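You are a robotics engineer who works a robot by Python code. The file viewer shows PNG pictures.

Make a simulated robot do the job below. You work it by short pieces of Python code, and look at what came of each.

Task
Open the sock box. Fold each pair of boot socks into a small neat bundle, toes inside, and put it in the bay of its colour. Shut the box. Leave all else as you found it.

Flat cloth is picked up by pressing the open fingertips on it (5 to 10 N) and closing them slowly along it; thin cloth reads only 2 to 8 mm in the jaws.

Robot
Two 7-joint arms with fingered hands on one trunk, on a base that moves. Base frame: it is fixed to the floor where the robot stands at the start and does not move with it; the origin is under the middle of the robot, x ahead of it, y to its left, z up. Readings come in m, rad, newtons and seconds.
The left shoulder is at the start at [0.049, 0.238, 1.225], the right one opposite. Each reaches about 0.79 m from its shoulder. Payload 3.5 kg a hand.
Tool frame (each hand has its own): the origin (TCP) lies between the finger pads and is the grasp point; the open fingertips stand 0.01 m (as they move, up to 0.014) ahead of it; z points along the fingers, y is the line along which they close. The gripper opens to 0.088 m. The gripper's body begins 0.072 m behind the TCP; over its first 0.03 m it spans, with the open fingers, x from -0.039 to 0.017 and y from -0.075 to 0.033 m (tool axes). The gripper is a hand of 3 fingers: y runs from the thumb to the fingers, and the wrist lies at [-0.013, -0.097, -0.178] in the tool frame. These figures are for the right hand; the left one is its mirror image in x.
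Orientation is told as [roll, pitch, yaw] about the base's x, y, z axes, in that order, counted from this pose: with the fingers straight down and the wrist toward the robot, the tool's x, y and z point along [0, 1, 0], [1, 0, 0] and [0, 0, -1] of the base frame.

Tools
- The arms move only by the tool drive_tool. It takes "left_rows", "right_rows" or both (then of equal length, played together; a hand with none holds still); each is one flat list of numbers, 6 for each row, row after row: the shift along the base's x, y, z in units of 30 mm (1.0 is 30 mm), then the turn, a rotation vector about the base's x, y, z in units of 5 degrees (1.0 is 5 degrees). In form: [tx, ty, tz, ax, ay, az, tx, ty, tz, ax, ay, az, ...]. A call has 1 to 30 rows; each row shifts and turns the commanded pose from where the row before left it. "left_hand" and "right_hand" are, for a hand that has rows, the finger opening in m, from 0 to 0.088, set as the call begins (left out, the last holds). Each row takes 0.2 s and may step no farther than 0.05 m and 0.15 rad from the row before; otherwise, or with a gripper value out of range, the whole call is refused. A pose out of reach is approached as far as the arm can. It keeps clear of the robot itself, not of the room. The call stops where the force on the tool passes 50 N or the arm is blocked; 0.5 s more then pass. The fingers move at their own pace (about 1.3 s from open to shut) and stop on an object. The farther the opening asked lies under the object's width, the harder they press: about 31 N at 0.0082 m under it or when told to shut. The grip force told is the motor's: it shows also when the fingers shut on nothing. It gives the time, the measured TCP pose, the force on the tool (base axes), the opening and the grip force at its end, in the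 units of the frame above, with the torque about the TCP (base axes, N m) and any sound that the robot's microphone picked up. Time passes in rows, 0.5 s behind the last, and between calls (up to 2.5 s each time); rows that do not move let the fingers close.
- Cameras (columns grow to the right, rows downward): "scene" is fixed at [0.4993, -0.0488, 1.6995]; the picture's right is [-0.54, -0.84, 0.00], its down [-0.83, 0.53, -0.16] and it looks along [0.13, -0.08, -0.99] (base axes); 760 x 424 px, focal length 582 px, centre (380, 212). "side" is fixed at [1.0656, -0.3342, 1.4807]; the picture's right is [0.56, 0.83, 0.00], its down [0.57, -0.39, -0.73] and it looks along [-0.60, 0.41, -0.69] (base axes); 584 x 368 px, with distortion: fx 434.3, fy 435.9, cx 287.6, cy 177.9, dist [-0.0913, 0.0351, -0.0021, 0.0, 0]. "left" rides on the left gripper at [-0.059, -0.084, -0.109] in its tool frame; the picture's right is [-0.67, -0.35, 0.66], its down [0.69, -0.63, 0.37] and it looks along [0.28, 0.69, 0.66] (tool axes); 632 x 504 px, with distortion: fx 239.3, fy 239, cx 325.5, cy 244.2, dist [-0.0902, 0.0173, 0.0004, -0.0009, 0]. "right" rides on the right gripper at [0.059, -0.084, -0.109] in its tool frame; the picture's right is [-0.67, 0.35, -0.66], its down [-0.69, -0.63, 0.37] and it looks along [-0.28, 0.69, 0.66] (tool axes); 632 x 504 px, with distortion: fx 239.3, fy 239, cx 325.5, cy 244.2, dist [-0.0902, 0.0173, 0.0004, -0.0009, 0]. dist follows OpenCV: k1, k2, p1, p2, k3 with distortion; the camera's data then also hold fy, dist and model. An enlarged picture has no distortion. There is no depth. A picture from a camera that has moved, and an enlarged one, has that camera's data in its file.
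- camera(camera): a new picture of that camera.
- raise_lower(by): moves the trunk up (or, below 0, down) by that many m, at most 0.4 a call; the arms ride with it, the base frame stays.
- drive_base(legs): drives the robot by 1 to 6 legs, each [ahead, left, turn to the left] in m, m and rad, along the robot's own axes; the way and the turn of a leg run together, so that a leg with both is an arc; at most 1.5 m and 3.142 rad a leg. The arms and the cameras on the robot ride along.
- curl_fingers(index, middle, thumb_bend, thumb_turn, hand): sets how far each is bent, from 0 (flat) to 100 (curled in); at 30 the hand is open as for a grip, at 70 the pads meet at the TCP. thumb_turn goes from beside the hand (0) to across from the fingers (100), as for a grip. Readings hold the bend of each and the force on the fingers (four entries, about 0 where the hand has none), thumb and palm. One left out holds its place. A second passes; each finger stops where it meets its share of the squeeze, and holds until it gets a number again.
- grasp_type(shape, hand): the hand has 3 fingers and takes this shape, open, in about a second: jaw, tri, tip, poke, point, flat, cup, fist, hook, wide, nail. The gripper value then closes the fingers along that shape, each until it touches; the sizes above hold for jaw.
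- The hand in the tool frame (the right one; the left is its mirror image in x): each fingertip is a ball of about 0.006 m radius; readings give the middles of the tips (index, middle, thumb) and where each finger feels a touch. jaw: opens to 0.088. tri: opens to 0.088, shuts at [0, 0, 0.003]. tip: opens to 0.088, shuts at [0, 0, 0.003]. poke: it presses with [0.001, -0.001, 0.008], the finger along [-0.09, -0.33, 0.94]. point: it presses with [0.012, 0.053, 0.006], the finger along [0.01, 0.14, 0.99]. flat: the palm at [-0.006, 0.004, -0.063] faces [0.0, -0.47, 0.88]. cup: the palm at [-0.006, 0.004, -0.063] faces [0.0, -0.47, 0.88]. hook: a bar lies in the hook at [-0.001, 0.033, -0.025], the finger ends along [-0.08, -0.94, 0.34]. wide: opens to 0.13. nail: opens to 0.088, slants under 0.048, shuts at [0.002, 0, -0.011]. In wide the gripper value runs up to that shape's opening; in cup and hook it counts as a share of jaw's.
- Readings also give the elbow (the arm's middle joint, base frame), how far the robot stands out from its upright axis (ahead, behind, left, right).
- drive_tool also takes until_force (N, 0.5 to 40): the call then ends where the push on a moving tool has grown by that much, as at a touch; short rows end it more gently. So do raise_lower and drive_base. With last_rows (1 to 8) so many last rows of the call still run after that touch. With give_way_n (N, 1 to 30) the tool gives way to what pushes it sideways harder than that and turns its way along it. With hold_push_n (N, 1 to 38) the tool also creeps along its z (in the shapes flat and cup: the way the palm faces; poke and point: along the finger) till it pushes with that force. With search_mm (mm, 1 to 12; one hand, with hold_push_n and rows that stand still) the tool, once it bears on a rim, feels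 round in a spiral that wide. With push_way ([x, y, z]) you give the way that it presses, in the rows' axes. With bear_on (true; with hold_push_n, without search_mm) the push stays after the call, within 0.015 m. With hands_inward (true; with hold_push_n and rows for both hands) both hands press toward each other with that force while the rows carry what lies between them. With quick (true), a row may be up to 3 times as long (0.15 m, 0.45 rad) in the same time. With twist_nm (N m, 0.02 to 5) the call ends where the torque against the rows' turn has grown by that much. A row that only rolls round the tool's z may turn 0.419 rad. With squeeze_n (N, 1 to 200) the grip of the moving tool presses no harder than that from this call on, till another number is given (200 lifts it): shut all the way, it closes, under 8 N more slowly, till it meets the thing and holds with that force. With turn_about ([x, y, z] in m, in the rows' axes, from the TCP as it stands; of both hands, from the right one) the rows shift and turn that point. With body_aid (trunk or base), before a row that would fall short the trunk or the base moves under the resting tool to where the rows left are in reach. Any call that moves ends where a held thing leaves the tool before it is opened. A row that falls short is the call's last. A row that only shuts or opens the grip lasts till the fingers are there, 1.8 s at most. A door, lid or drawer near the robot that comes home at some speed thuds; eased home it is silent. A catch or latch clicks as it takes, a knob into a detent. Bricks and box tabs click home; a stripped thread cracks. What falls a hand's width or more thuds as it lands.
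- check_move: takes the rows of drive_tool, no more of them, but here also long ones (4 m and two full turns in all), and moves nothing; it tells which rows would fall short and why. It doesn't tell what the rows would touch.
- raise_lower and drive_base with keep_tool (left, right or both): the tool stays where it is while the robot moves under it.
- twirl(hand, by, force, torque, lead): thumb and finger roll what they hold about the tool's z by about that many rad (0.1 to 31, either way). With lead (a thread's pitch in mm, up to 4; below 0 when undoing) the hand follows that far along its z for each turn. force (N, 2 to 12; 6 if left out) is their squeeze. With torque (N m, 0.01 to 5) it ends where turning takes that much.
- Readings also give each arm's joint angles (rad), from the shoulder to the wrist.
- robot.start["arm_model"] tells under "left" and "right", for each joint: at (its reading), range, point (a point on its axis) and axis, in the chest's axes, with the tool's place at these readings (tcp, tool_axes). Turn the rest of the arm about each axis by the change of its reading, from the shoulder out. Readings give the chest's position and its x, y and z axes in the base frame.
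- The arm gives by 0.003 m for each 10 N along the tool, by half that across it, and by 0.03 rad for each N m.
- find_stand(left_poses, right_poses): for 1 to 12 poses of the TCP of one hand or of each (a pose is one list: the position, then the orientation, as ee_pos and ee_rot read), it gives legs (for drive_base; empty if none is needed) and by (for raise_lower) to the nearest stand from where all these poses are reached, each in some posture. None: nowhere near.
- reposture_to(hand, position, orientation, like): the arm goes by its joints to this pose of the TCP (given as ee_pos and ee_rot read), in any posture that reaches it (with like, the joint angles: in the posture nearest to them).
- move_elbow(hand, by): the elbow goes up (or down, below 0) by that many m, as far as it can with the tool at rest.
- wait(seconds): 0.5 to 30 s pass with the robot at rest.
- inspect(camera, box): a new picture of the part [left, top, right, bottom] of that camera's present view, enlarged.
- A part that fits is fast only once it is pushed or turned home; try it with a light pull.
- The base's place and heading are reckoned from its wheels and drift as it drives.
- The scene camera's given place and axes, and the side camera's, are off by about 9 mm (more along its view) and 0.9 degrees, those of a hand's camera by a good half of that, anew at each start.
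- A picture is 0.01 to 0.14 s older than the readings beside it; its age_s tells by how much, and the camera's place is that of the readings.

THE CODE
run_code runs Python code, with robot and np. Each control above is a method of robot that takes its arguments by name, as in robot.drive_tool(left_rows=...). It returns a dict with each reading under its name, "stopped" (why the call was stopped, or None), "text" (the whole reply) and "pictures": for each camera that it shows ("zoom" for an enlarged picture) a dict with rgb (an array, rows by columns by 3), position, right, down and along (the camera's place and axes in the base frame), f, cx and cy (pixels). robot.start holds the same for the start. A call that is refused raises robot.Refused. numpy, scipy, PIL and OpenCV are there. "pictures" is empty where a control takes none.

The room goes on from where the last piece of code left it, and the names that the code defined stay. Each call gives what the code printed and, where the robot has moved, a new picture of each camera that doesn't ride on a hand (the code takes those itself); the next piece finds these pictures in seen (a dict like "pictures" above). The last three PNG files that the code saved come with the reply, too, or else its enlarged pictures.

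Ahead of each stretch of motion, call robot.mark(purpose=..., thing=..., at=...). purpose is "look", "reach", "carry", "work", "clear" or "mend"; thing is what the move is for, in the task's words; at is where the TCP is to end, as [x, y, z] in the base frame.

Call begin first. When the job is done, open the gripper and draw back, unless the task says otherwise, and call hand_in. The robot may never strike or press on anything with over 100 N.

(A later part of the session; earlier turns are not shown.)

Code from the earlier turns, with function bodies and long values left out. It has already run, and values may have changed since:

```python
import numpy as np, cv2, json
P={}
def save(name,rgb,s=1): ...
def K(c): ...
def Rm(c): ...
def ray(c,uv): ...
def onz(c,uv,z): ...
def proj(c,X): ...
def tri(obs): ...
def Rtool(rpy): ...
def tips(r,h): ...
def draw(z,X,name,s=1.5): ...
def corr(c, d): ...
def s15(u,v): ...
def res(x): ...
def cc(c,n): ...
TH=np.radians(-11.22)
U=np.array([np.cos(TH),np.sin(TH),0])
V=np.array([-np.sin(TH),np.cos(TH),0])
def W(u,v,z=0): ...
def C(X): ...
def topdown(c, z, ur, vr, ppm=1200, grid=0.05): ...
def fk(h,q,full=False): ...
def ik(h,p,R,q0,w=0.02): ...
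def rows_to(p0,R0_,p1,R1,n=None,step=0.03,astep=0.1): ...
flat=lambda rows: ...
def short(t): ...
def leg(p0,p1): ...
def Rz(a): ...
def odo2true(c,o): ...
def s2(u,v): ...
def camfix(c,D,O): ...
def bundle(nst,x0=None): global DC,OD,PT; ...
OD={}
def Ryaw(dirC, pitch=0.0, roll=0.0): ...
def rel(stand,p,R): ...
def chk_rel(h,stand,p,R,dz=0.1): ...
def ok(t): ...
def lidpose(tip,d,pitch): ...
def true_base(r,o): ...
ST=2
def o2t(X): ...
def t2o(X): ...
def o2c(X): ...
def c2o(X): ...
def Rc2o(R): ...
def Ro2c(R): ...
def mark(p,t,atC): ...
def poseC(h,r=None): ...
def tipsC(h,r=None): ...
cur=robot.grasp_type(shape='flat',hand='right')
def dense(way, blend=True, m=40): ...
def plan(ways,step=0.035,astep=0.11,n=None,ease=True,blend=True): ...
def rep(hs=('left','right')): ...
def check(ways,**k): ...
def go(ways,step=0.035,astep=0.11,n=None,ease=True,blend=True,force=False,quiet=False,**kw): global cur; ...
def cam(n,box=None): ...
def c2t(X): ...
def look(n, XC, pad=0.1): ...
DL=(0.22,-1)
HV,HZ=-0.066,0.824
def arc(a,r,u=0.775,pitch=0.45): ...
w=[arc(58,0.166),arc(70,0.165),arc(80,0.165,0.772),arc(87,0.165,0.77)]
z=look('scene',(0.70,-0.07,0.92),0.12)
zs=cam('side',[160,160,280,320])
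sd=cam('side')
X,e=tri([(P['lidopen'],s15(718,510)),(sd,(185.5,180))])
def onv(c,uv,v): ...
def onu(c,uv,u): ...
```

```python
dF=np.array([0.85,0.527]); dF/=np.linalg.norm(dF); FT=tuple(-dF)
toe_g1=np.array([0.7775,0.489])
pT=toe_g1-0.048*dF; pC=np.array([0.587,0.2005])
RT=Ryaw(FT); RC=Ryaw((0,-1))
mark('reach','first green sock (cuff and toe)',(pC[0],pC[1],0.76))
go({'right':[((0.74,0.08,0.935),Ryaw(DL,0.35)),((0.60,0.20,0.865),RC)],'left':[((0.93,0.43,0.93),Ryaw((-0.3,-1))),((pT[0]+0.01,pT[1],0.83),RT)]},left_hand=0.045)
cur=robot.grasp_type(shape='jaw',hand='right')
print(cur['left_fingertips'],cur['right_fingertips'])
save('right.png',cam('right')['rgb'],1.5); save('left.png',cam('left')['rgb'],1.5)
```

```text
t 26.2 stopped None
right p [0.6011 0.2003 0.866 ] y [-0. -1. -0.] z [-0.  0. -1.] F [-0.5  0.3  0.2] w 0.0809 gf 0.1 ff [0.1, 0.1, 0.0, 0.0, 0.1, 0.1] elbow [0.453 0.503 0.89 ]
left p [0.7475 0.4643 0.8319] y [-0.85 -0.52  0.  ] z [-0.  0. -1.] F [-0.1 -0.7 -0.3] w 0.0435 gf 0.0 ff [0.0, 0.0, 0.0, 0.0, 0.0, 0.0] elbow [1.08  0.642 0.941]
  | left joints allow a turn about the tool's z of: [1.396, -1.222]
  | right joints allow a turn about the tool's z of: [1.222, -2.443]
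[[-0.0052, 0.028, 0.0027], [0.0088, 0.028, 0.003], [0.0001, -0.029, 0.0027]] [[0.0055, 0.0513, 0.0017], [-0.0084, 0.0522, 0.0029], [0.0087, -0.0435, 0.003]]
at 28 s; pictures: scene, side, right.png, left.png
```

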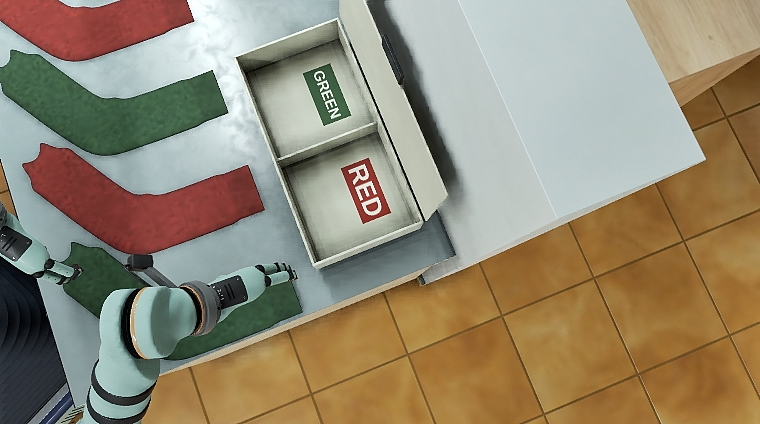

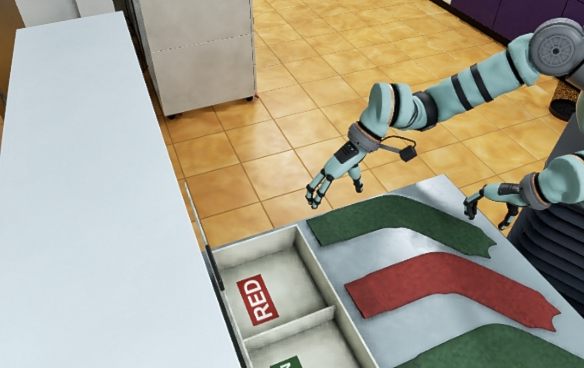

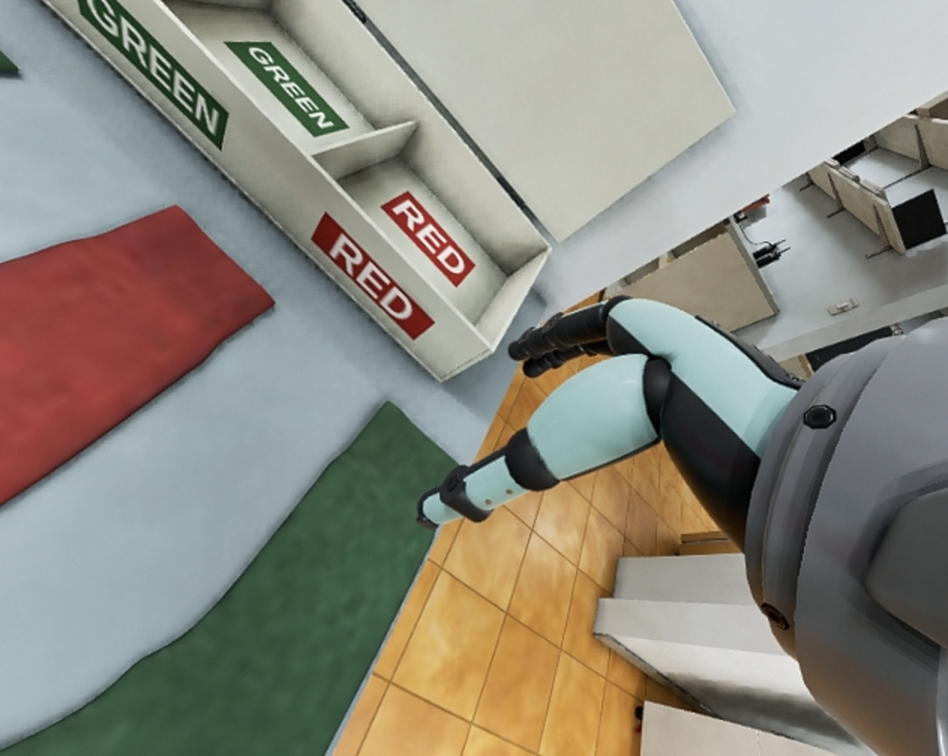

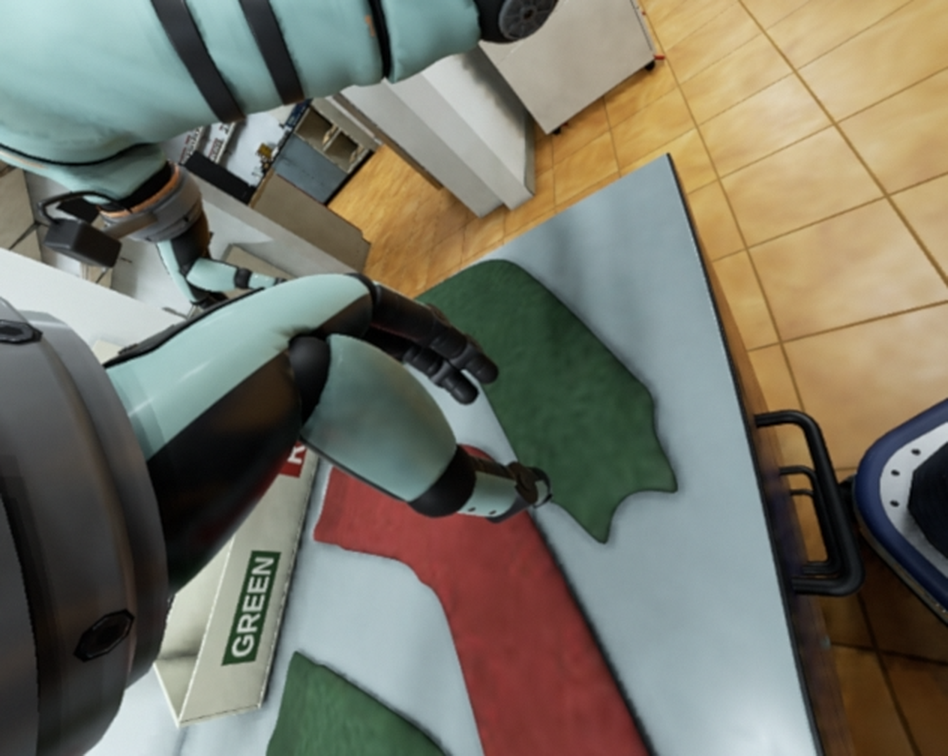

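```python
go({'right':[((pC[0],pC[1],0.80),RC),((pC[0],pC[1],0.772),RC)],'left':[((pT[0],pT[1],0.80),RT),((pT[0],pT[1],0.772),RT)]},step=0.025,right_hand=0.045,left_hand=0.045)
go({'right':[((pC[0],pC[1],0.756),RC)],'left':[((pT[0],pT[1],0.756),RT)]},n=5,ease=False,until_force=3)
def still(hs,n=3,**kw):
    global cur
    cur=robot.drive_tool(**{h+'_rows':[0.]*(6*n) for h in hs},**kw); rep(hs)
still(['right','left'],4,hold_push_n=6)
print(tipsC('right'),tipsC('left'))
save('right.png',look('right',(pC[0],pC[1],0.76),0.06)['rgb'],1.5); save('left.png',look('left',(pT[0],pT[1],0.76),0.06)['rgb'],1.5)
```

```text
t 32.1 stopped None
right p [0.5857 0.2014 0.7723] y [-0. -1. -0.] z [-0.  0. -1.] F [ 0.7 -0.5 -0.5] w 0.0446 gf 0.0 ff [0.0, 0.0, 0.0, 0.0, 0.0, 0.0] elbow [0.448 0.543 0.865]
left p [0.7364 0.4647 0.7724] y [-0.85 -0.53 -0.  ] z [ 0.   -0.01 -1.  ] F [-0.2 -0.6  0. ] w 0.0435 gf 0.0 ff [0.0, 0.0, 0.0, 0.1, 0.0, 0.0] elbow [1.068 0.657 0.914]
  | left joints allow a turn about the tool's z of: [1.222, -1.047]
  | right joints allow a turn about the tool's z of: [1.396, -2.618]
t 33.6 stopped stopped in row 5 (left hand): the force on the tool changed by as much as was asked; the commanded pose now lies on the row's line, as far along as the tool got
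right p [0.5867 0.2007 0.7621] y [-0. -1.  0.] z [-0.  0. -1.] F [-0.1 -0.6  1.6] w 0.0446 gf 0.1 ff [0.0, 0.0, 0.0, 0.0, 0.0, 0.1] elbow [0.449 0.544 0.863]
left p [0.7347 0.4629 0.7613] y [-0.85 -0.53  0.  ] z [-0. -0. -1.] F [ 0.2 -0.7  1.3] w 0.0447 gf 0.0 ff [0.0, 0.0, 0.0, 0.1, 0.0, 0.0] elbow [1.065 0.661 0.911]
  | left joints allow a turn about the tool's z of: [1.222, -1.047]
  | right joints allow a turn about the tool's z of: [1.571, -2.443]
  | stopped in row 5 (left hand): the force on the tool changed by as much as was asked; the commanded pose now lies on the row's line, as far along as the tool got
t 35.0 stopped None
right p [0.5871 0.2001 0.7617] y [-0. -1.  0.] z [-0. -0. -1.] F [-0.7 -0.6  7.3] w 0.0447 gf 0.0 ff [0.0, 0.0, 0.0, 0.0, 0.1, 0.0] elbow [0.448 0.546 0.863]
left p [0.7366 0.463  0.7611] y [-0.85 -0.53  0.01] z [-0.01 -0.   -1.  ] F [ 0.7 -1.1  5.7] w 0.0446 gf 0.1 ff [0.1, 0.0, 0.0, 0.1, 0.0, 0.1] elbow [1.065 0.66  0.909]
  | left joints allow a turn about the tool's z of: [1.222, -1.047]
  | right joints allow a turn about the tool's z of: [2.269, -2.443]
[[0.5925 0.1715 0.7591]
 [0.5783 0.1722 0.7591]
 [0.5873 0.2293 0.7581]] [[0.7096 0.4526 0.7584]
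 [0.7175 0.4407 0.7583]
 [0.7612 0.4783 0.7582]]
at 35 s; pictures: scene, side, right.png, left.png
```

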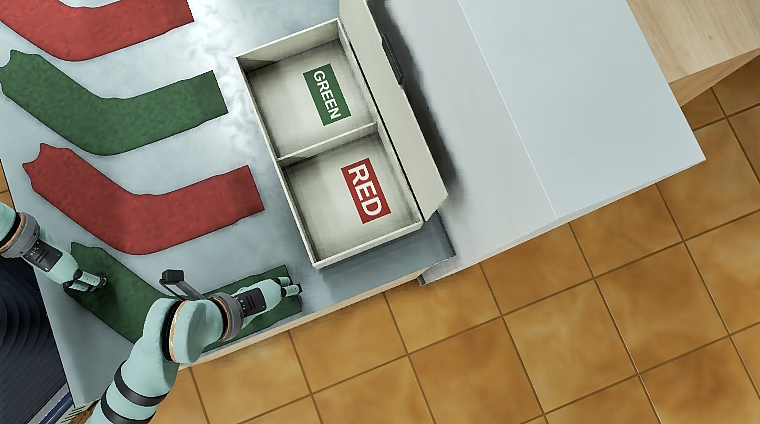

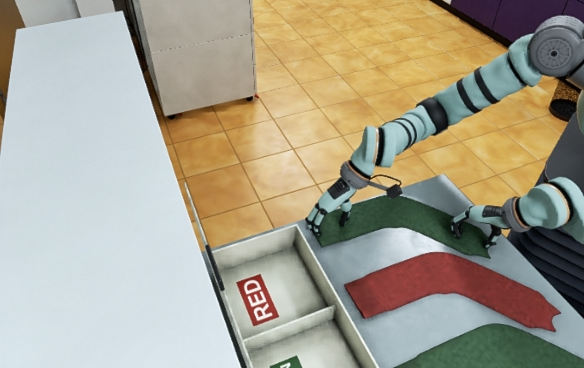

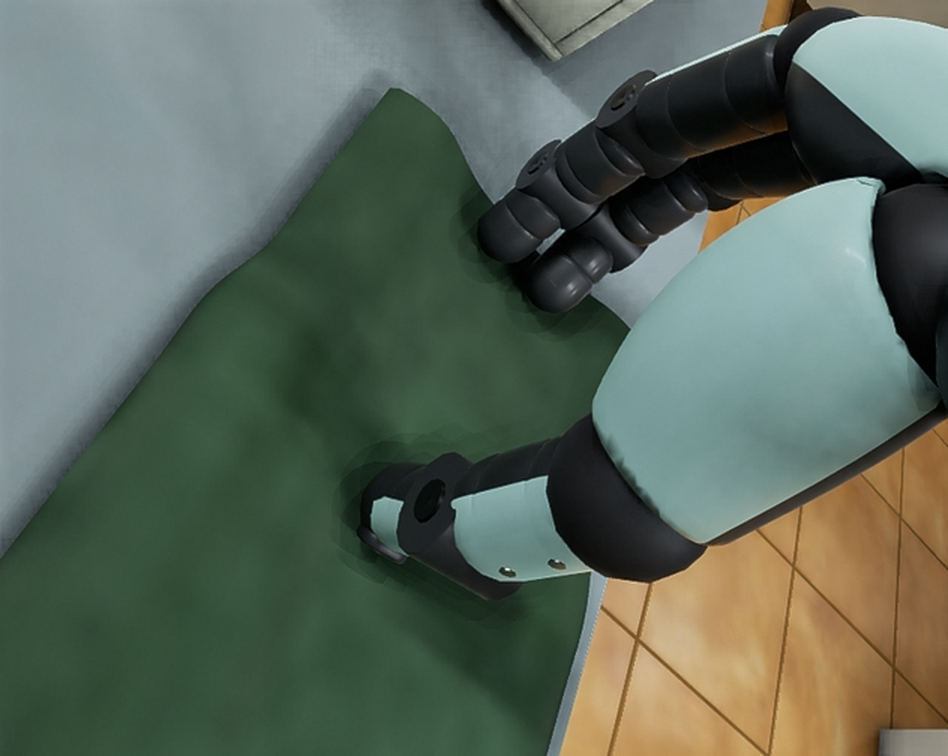

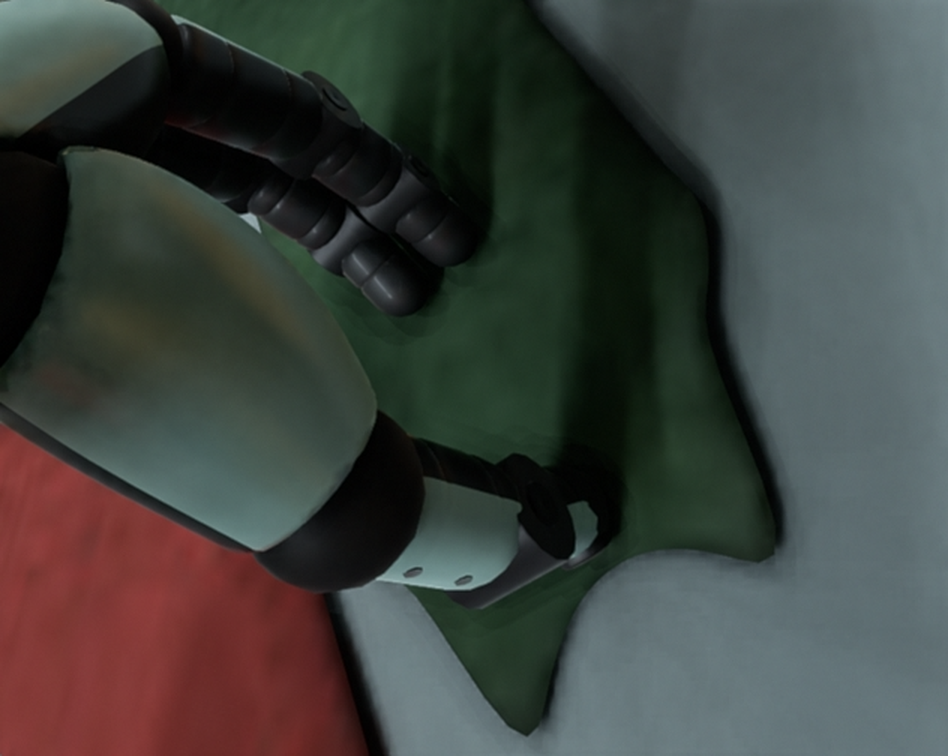

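```python
def shift(ds,n,nstill=0,**kw):
    global cur
    Q=Rz(TH-OD[ST][2]); a={}
    for h,d in ds.items(): a[h+'_rows']=flat([list(Q@np.array(d,float)/n/0.03)+[0,0,0]]*n+[[0]*6]*nstill)
    cur=robot.drive_tool(**a,**kw); rep(list(ds))
mark('work','first green sock (pinch cuff and toe)',(pC[0],pC[1]+0.018,0.761))
shift({'right':(0,0.018,0),'left':(-0.018*dF[0],-0.018*dF[1],0)},6,3,hold_push_n=6,right_hand=0,left_hand=0,squeeze_n=7.5)
print(tipsC('right'),tipsC('left'))
save('right.png',look('right',poseC('right')[0],0.07)['rgb'],1.5); save('left.png',look('left',poseC('left')[0],0.07)['rgb'],1.5)
save('z0.png',look('side',(0.66,0.33,0.76),0.14)['rgb'],2)
```

```text
t 37.2 stopped None
right p [0.5869 0.2172 0.7616] y [-0. -1. -0.] z [ 0. -0. -1.] F [-0.6  0.5  6.3] w 0.0003 gf 7.5 ff [0.1, 0.1, 0.0, 0.1, 0.1, 0.0] elbow [0.443 0.557 0.855]
left p [0.7218 0.4546 0.762 ] y [-0.85 -0.53  0.01] z [-0.01 -0.   -1.  ] F [-2.2 -0.5  6.7] w 0.0 gf 5.0 ff [0.1, 0.0, 0.0, 0.0, 0.0, 0.0] elbow [1.049 0.655 0.912]
  | left joints allow a turn about the tool's z of: [1.047, -0.873]
  | right joints allow a turn about the tool's z of: [1.396, -4.887]
[[0.5921 0.2147 0.7572]
 [0.5778 0.2153 0.7577]
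 [0.5869 0.2281 0.7582]] [[0.7168 0.4577 0.7574]
 [0.7248 0.4461 0.7585]
 [0.7313 0.4591 0.7575]]
at 38 s; pictures: scene, side, right.png, left.png, z0.png
```

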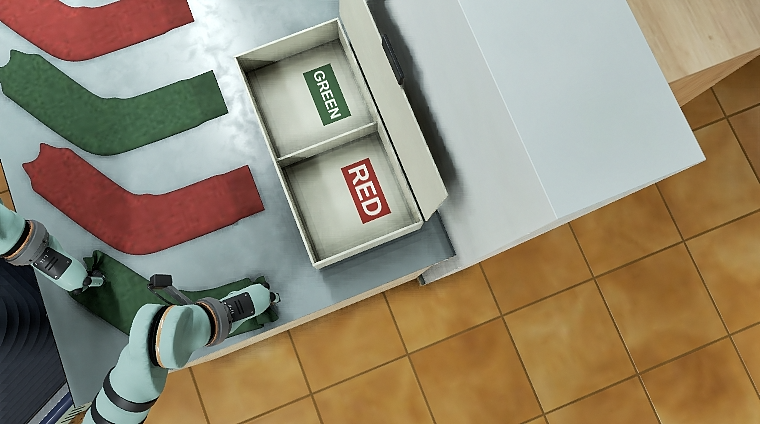

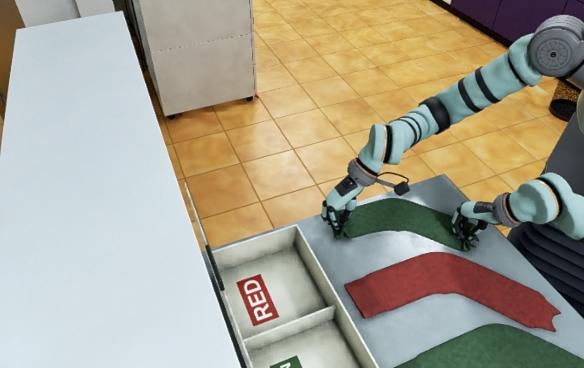

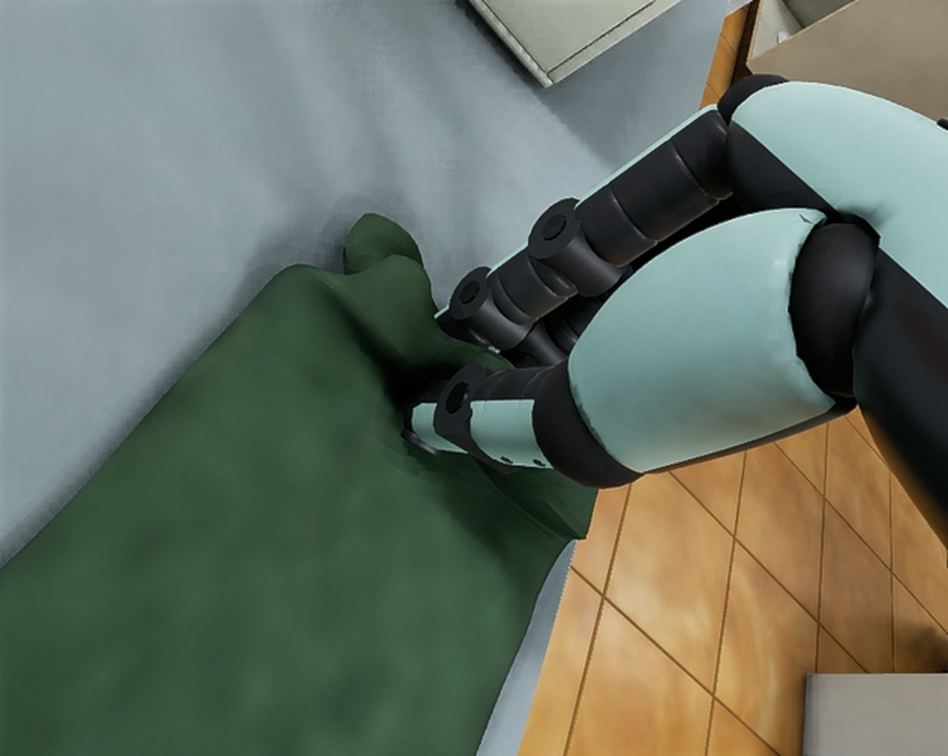

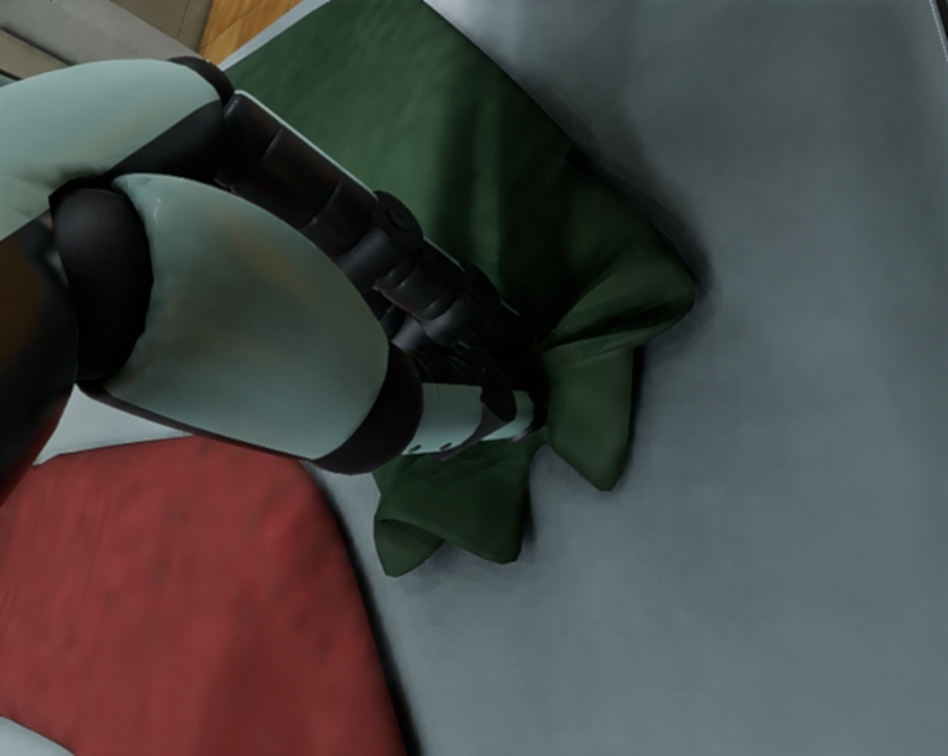

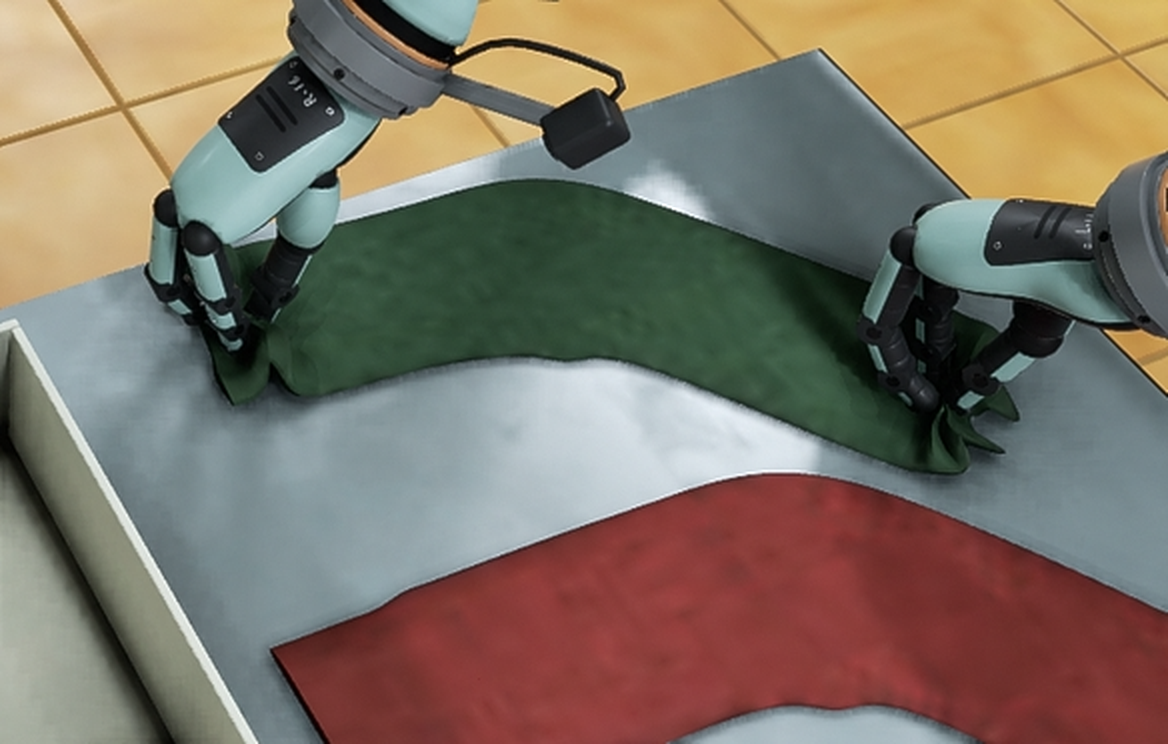

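```python
g1R,g1L=poseC('right')[0],poseC('left')[0]
mark('carry','first green sock (onto its mate)',(g1R[0]+0.357,g1R[1],0.77))
go({'right':[(g1R+[0,0,0.03],RC),(g1R+[0.01,0,0.11],RC)],'left':[(g1L+[0,0,0.03],RT),(g1L+[0.01,0,0.11],RT)]},step=0.018,right_hand=0,left_hand=0,squeeze_n=20)
save('right.png',cam('right')['rgb'],1.5); save('left.png',cam('left')['rgb'],1.5)
save('z0.png',look('side',(0.66,0.33,0.83),0.16)['rgb'],2)
```

```text
t 39.9 stopped None
right p [0.5976 0.2167 0.8685] y [-0. -1. -0.] z [ 0.  0. -1.] F [-0.2 -0.6 -0.8] w 0.0003 gf 19.3 ff [0.1, 0.0, 0.0, 0.1, 0.0, 0.0] elbow [0.444 0.511 0.891]
left p [0.731  0.4536 0.8689] y [-0.85 -0.52 -0.01] z [ 0.    0.01 -1.  ] F [0.5 0.  0. ] w 0.0 gf 20.1 ff [0.0, 0.0, 0.1, 0.1, 0.0, 0.0] elbow [1.065 0.624 0.968]
  | left joints allow a turn about the tool's z of: [1.222, -1.396]
  | right joints allow a turn about the tool's z of: [1.222, -2.443]
at 40 s; pictures: scene, side, right.png, left.png, z0.png
```

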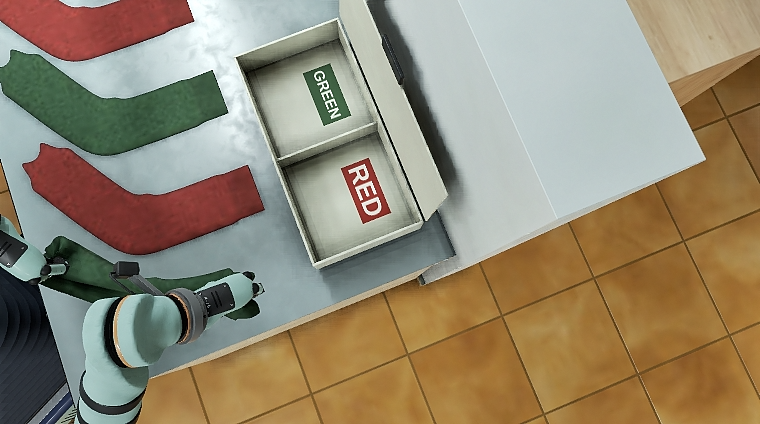

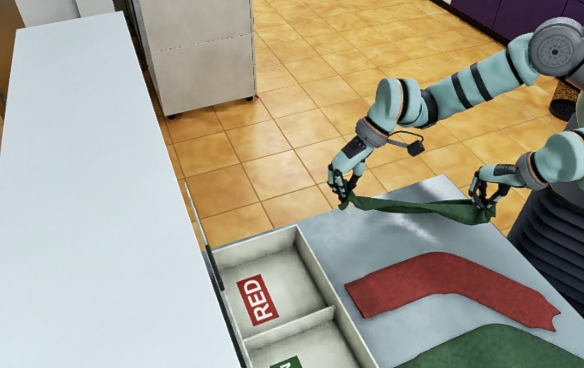

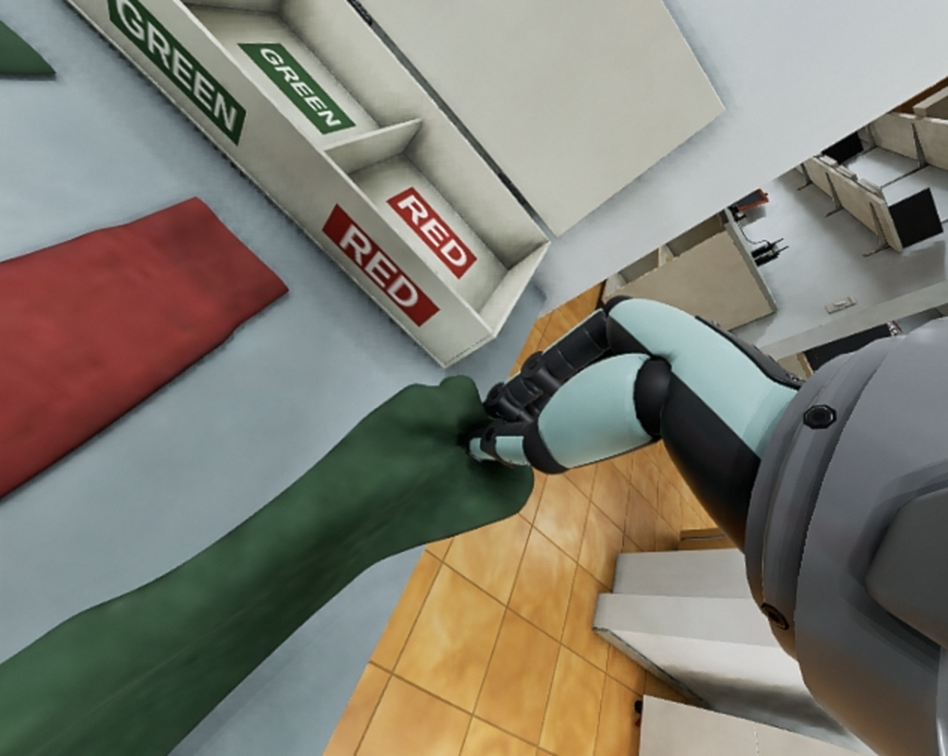

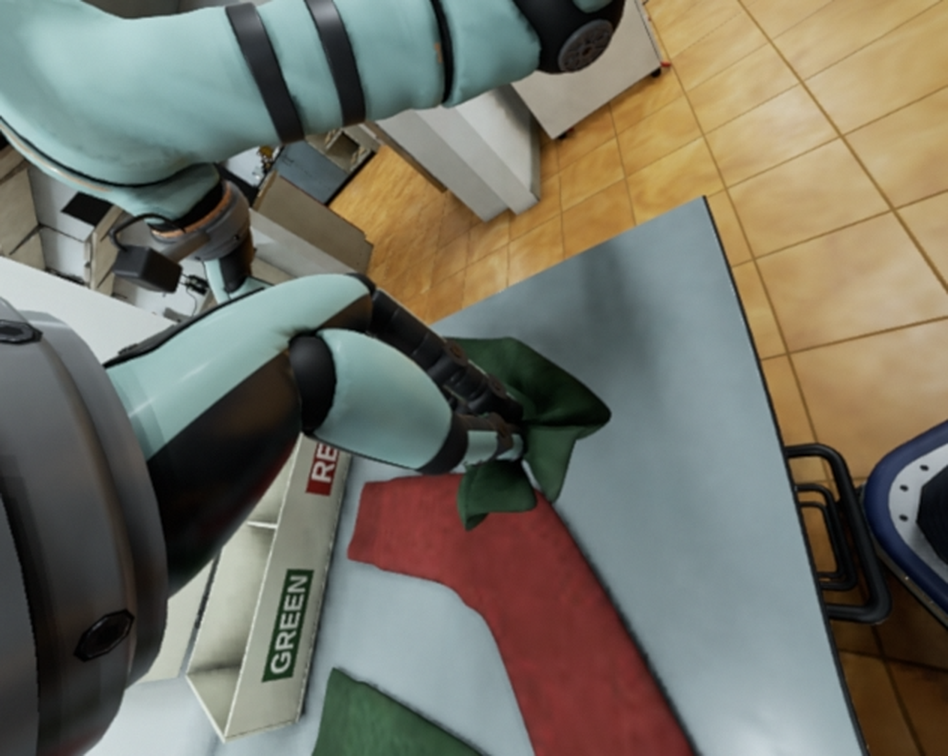

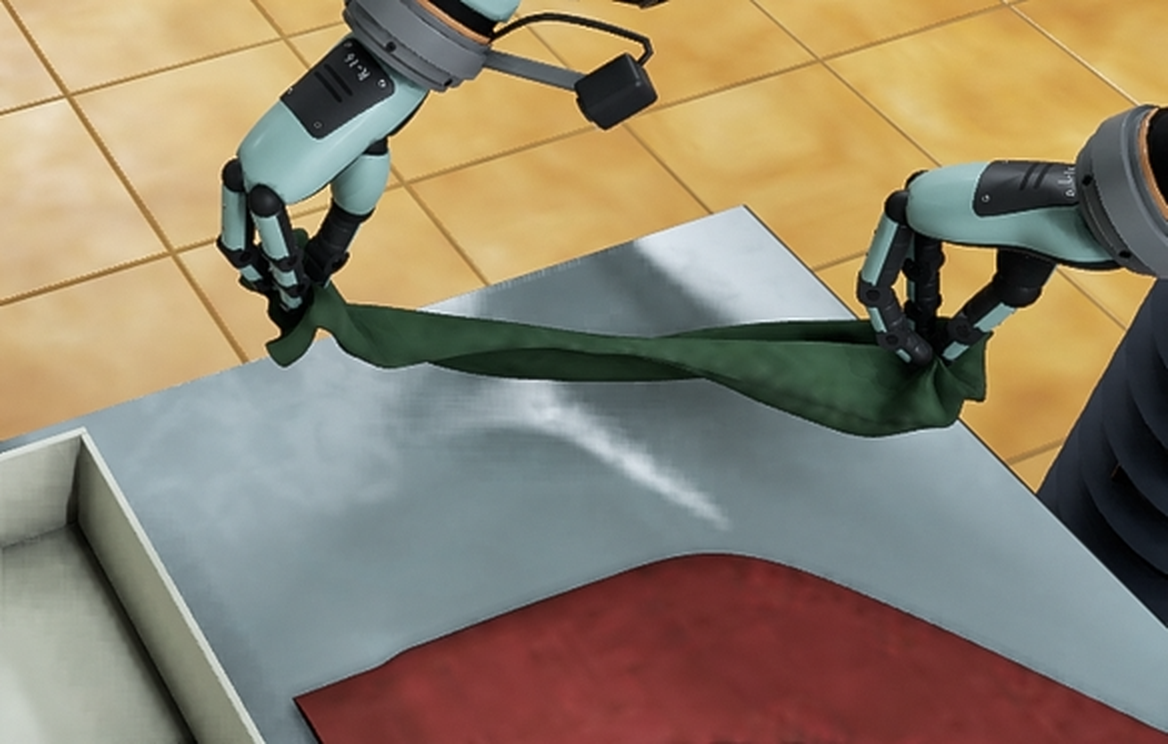

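```python
nH=np.array([-0.865,0.5,0]); DU=np.array([0.356,0,0])
def layway(p,R,off):
    return [(p+off+nH*0.07+[0,0,0.115],R),(p+off+nH*0.036+[0,0,0.083],R),(p+off+nH*0.016+[0,0,0.055],R),(p+off+nH*0.005+[0,0,0.03],R),(p+off+[0,0,0.012],R)]
wR,wL=layway(g1R,RC,DU),layway(g1L,RT,DU)
print(check({'right':wR,'left':wL}))
go({'right':[(g1R+[0.12,0.01,0.125],RC)]+wR[:2],'left':[(g1L+[0.12,0.01,0.125],RT)]+wL[:2]},step=0.025)
save('left.png',cam('left')['rgb'],1.5)
save('right.png',cam('right')['rgb'],1.5)
```

```text
every row is in reach
t 44.4 stopped None
right p [0.911  0.2356 0.8455] y [ 0.01 -1.    0.01] z [-0.   -0.01 -1.  ] F [-0.8 -0.4 -0.4] w 0.0003 gf 19.7 ff [0.0, 0.0, 0.1, 0.0, 0.0, 0.0] elbow [0.657 0.447 0.916]
left p [1.0466 0.4716 0.8459] y [-0.85 -0.53  0.  ] z [ 0. -0. -1.] F [ 0.4 -0.3 -0.6] w 0.0 gf 19.5 ff [0.0, 0.0, 0.1, 0.1, 0.1, 0.0] elbow [1.248 0.769 0.955]
  | left joints allow a turn about the tool's z of: [1.745, -1.745]
  | right joints allow a turn about the tool's z of: [1.396, -2.443]
at 45 s; pictures: scene, side, left.png, right.png
```

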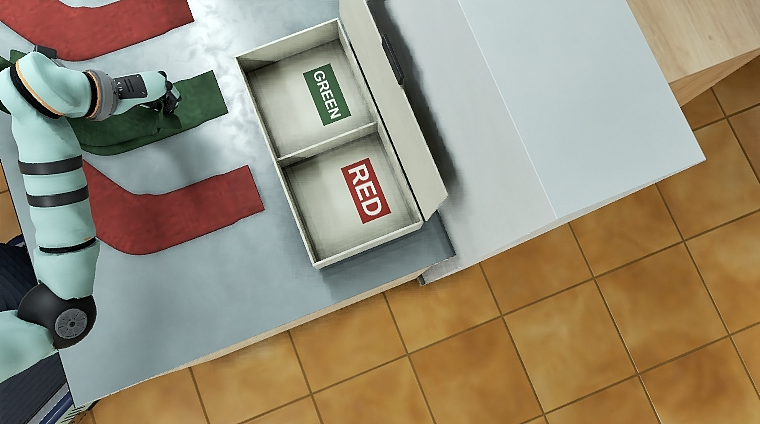

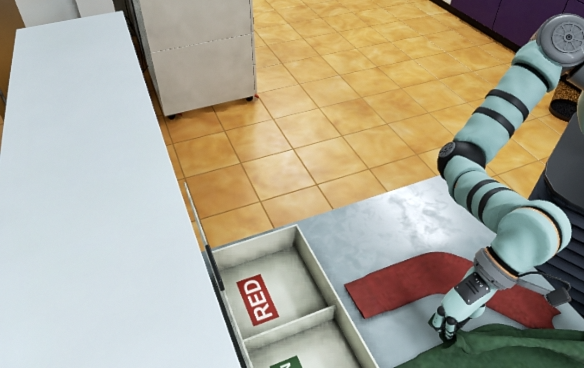

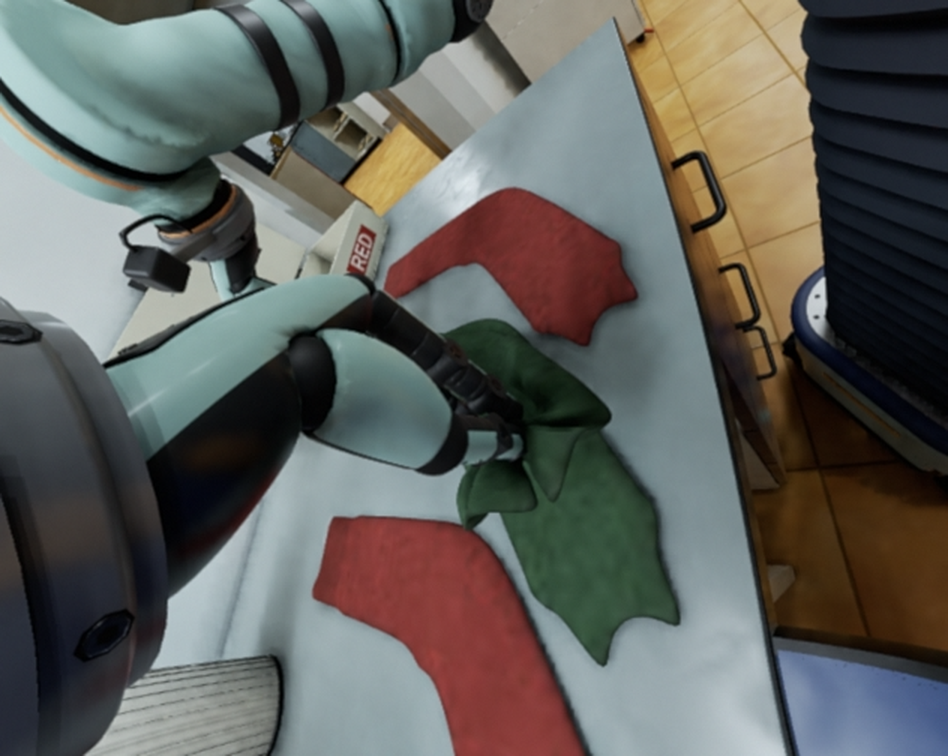

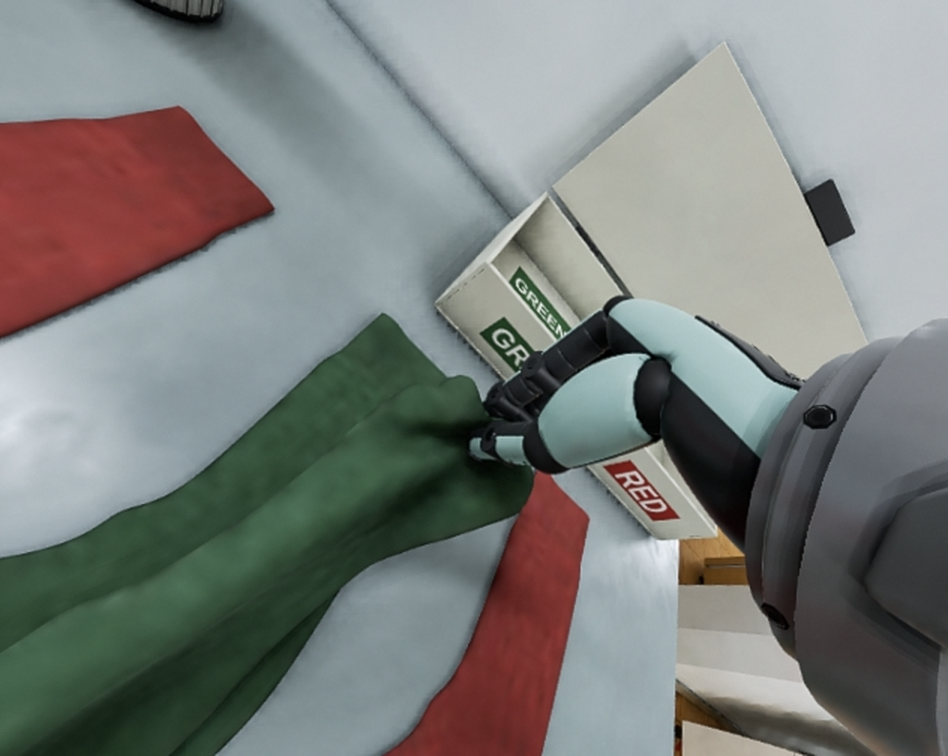

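```python
save('z0.png',look('scene',(0.93,0.34,0.78),0.09)['rgb'],1.5)
save('z1.png',cam('side',[400,280,584,368])['rgb'],2)
save('z2.png',cam('right',[0,200,400,504])['rgb'],1.6)
```

```text
at 45 s; pictures: z0.png, z1.png, z2.png
```

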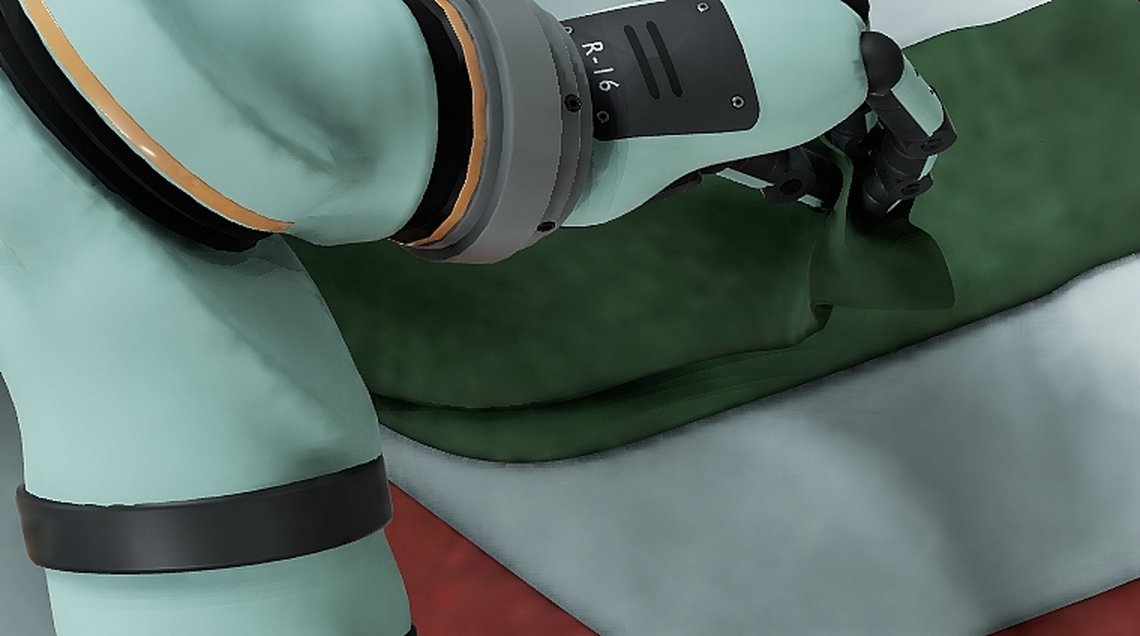

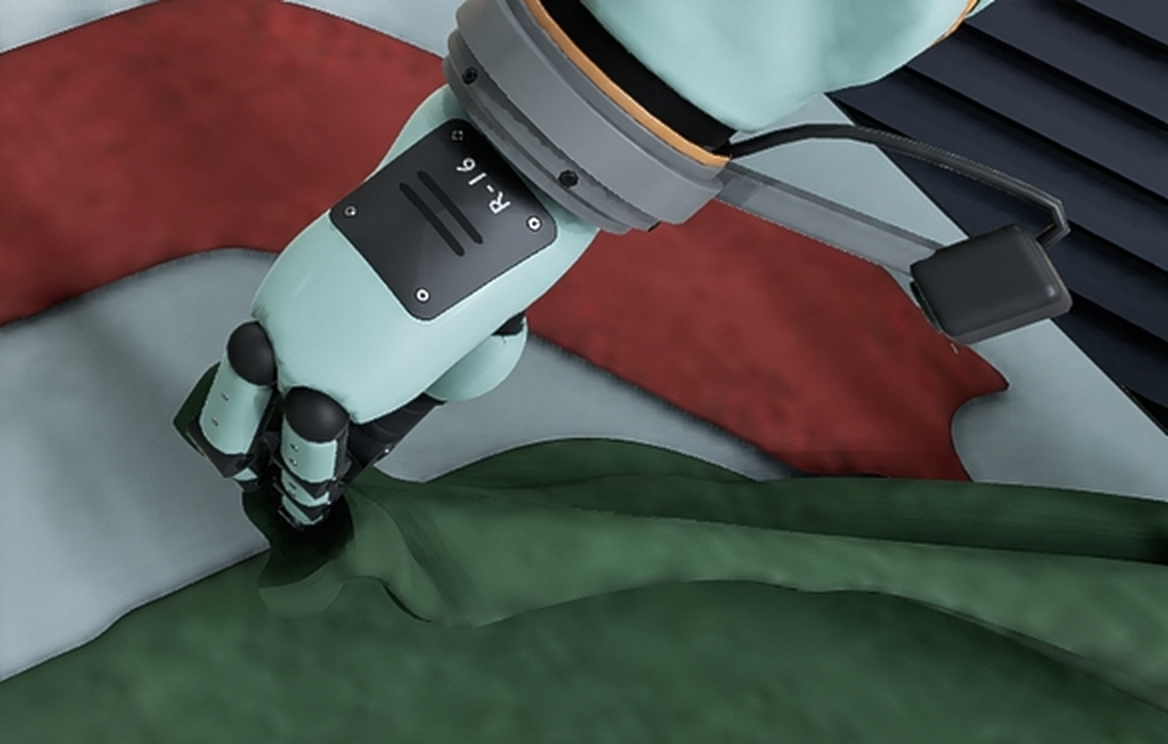

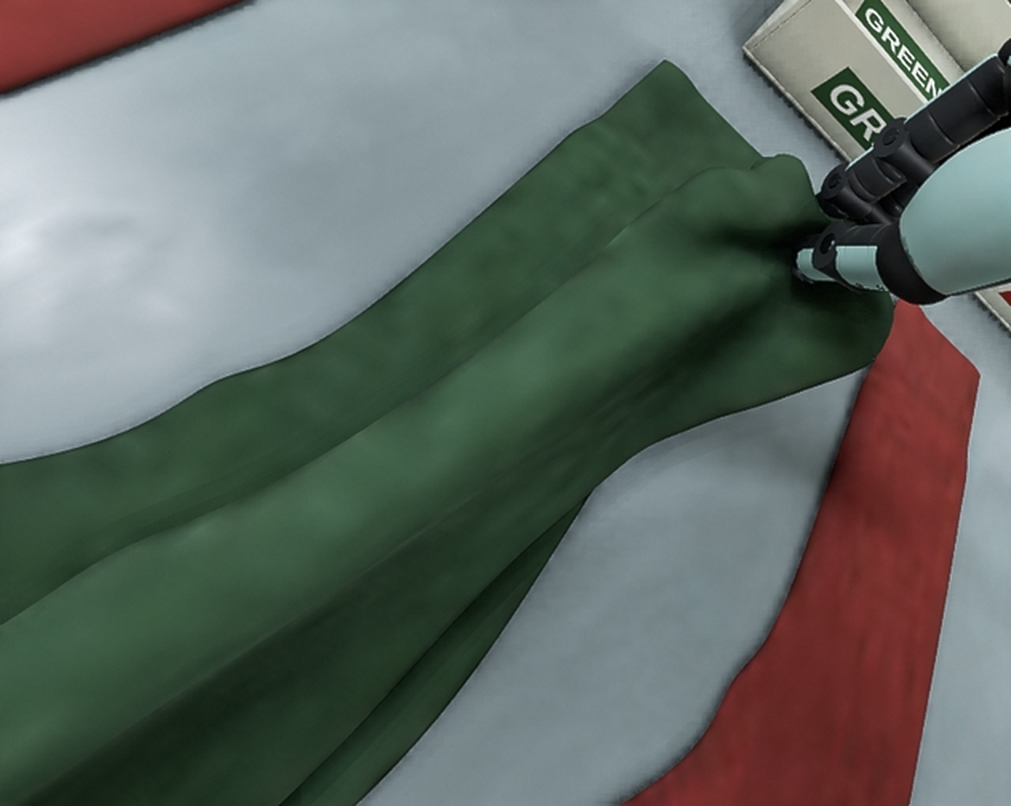

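```python
def layway2(p,R,off):
    return [(p+off+nH*a+[0,0,h],R) for a,h in [(0.040,0.066),(0.024,0.046),(0.009,0.026),(0.0,0.010)]]
go({'right':layway2(g1R,RC,DU),'left':layway2(g1L,RT,DU)},step=0.012)
save('z0.png',look('scene',(0.97,0.33,0.76),0.12)['rgb'],1.5)
save('left.png',cam('left')['rgb'],1.5)
save('right.png',cam('right')['rgb'],1.5)
```

```text
t 46.9 stopped None
right p [0.9423 0.2163 0.7695] y [ 0. -1. -0.] z [-0.  0. -1.] F [-0.2 -0.   0.4] w 0.0003 gf 19.9 ff [0.0, 0.0, 0.1, 0.0, 0.1, 0.0] elbow [0.677 0.45  0.919]
left p [1.0775 0.4561 0.7699] y [-0.85 -0.53  0.  ] z [-0. -0. -1.] F [ 0.4 -0.1  0.2] w 0.0 gf 19.8 ff [0.0, 0.1, 0.0, 0.0, 0.0, 0.1] elbow [1.233 0.777 0.918]
  | left joints allow a turn about the tool's z of: [3.84, -2.618]
  | right joints allow a turn about the tool's z of: [0.873, -1.92]
at 47 s; pictures: scene, side, z0.png, left.png, right.png
```

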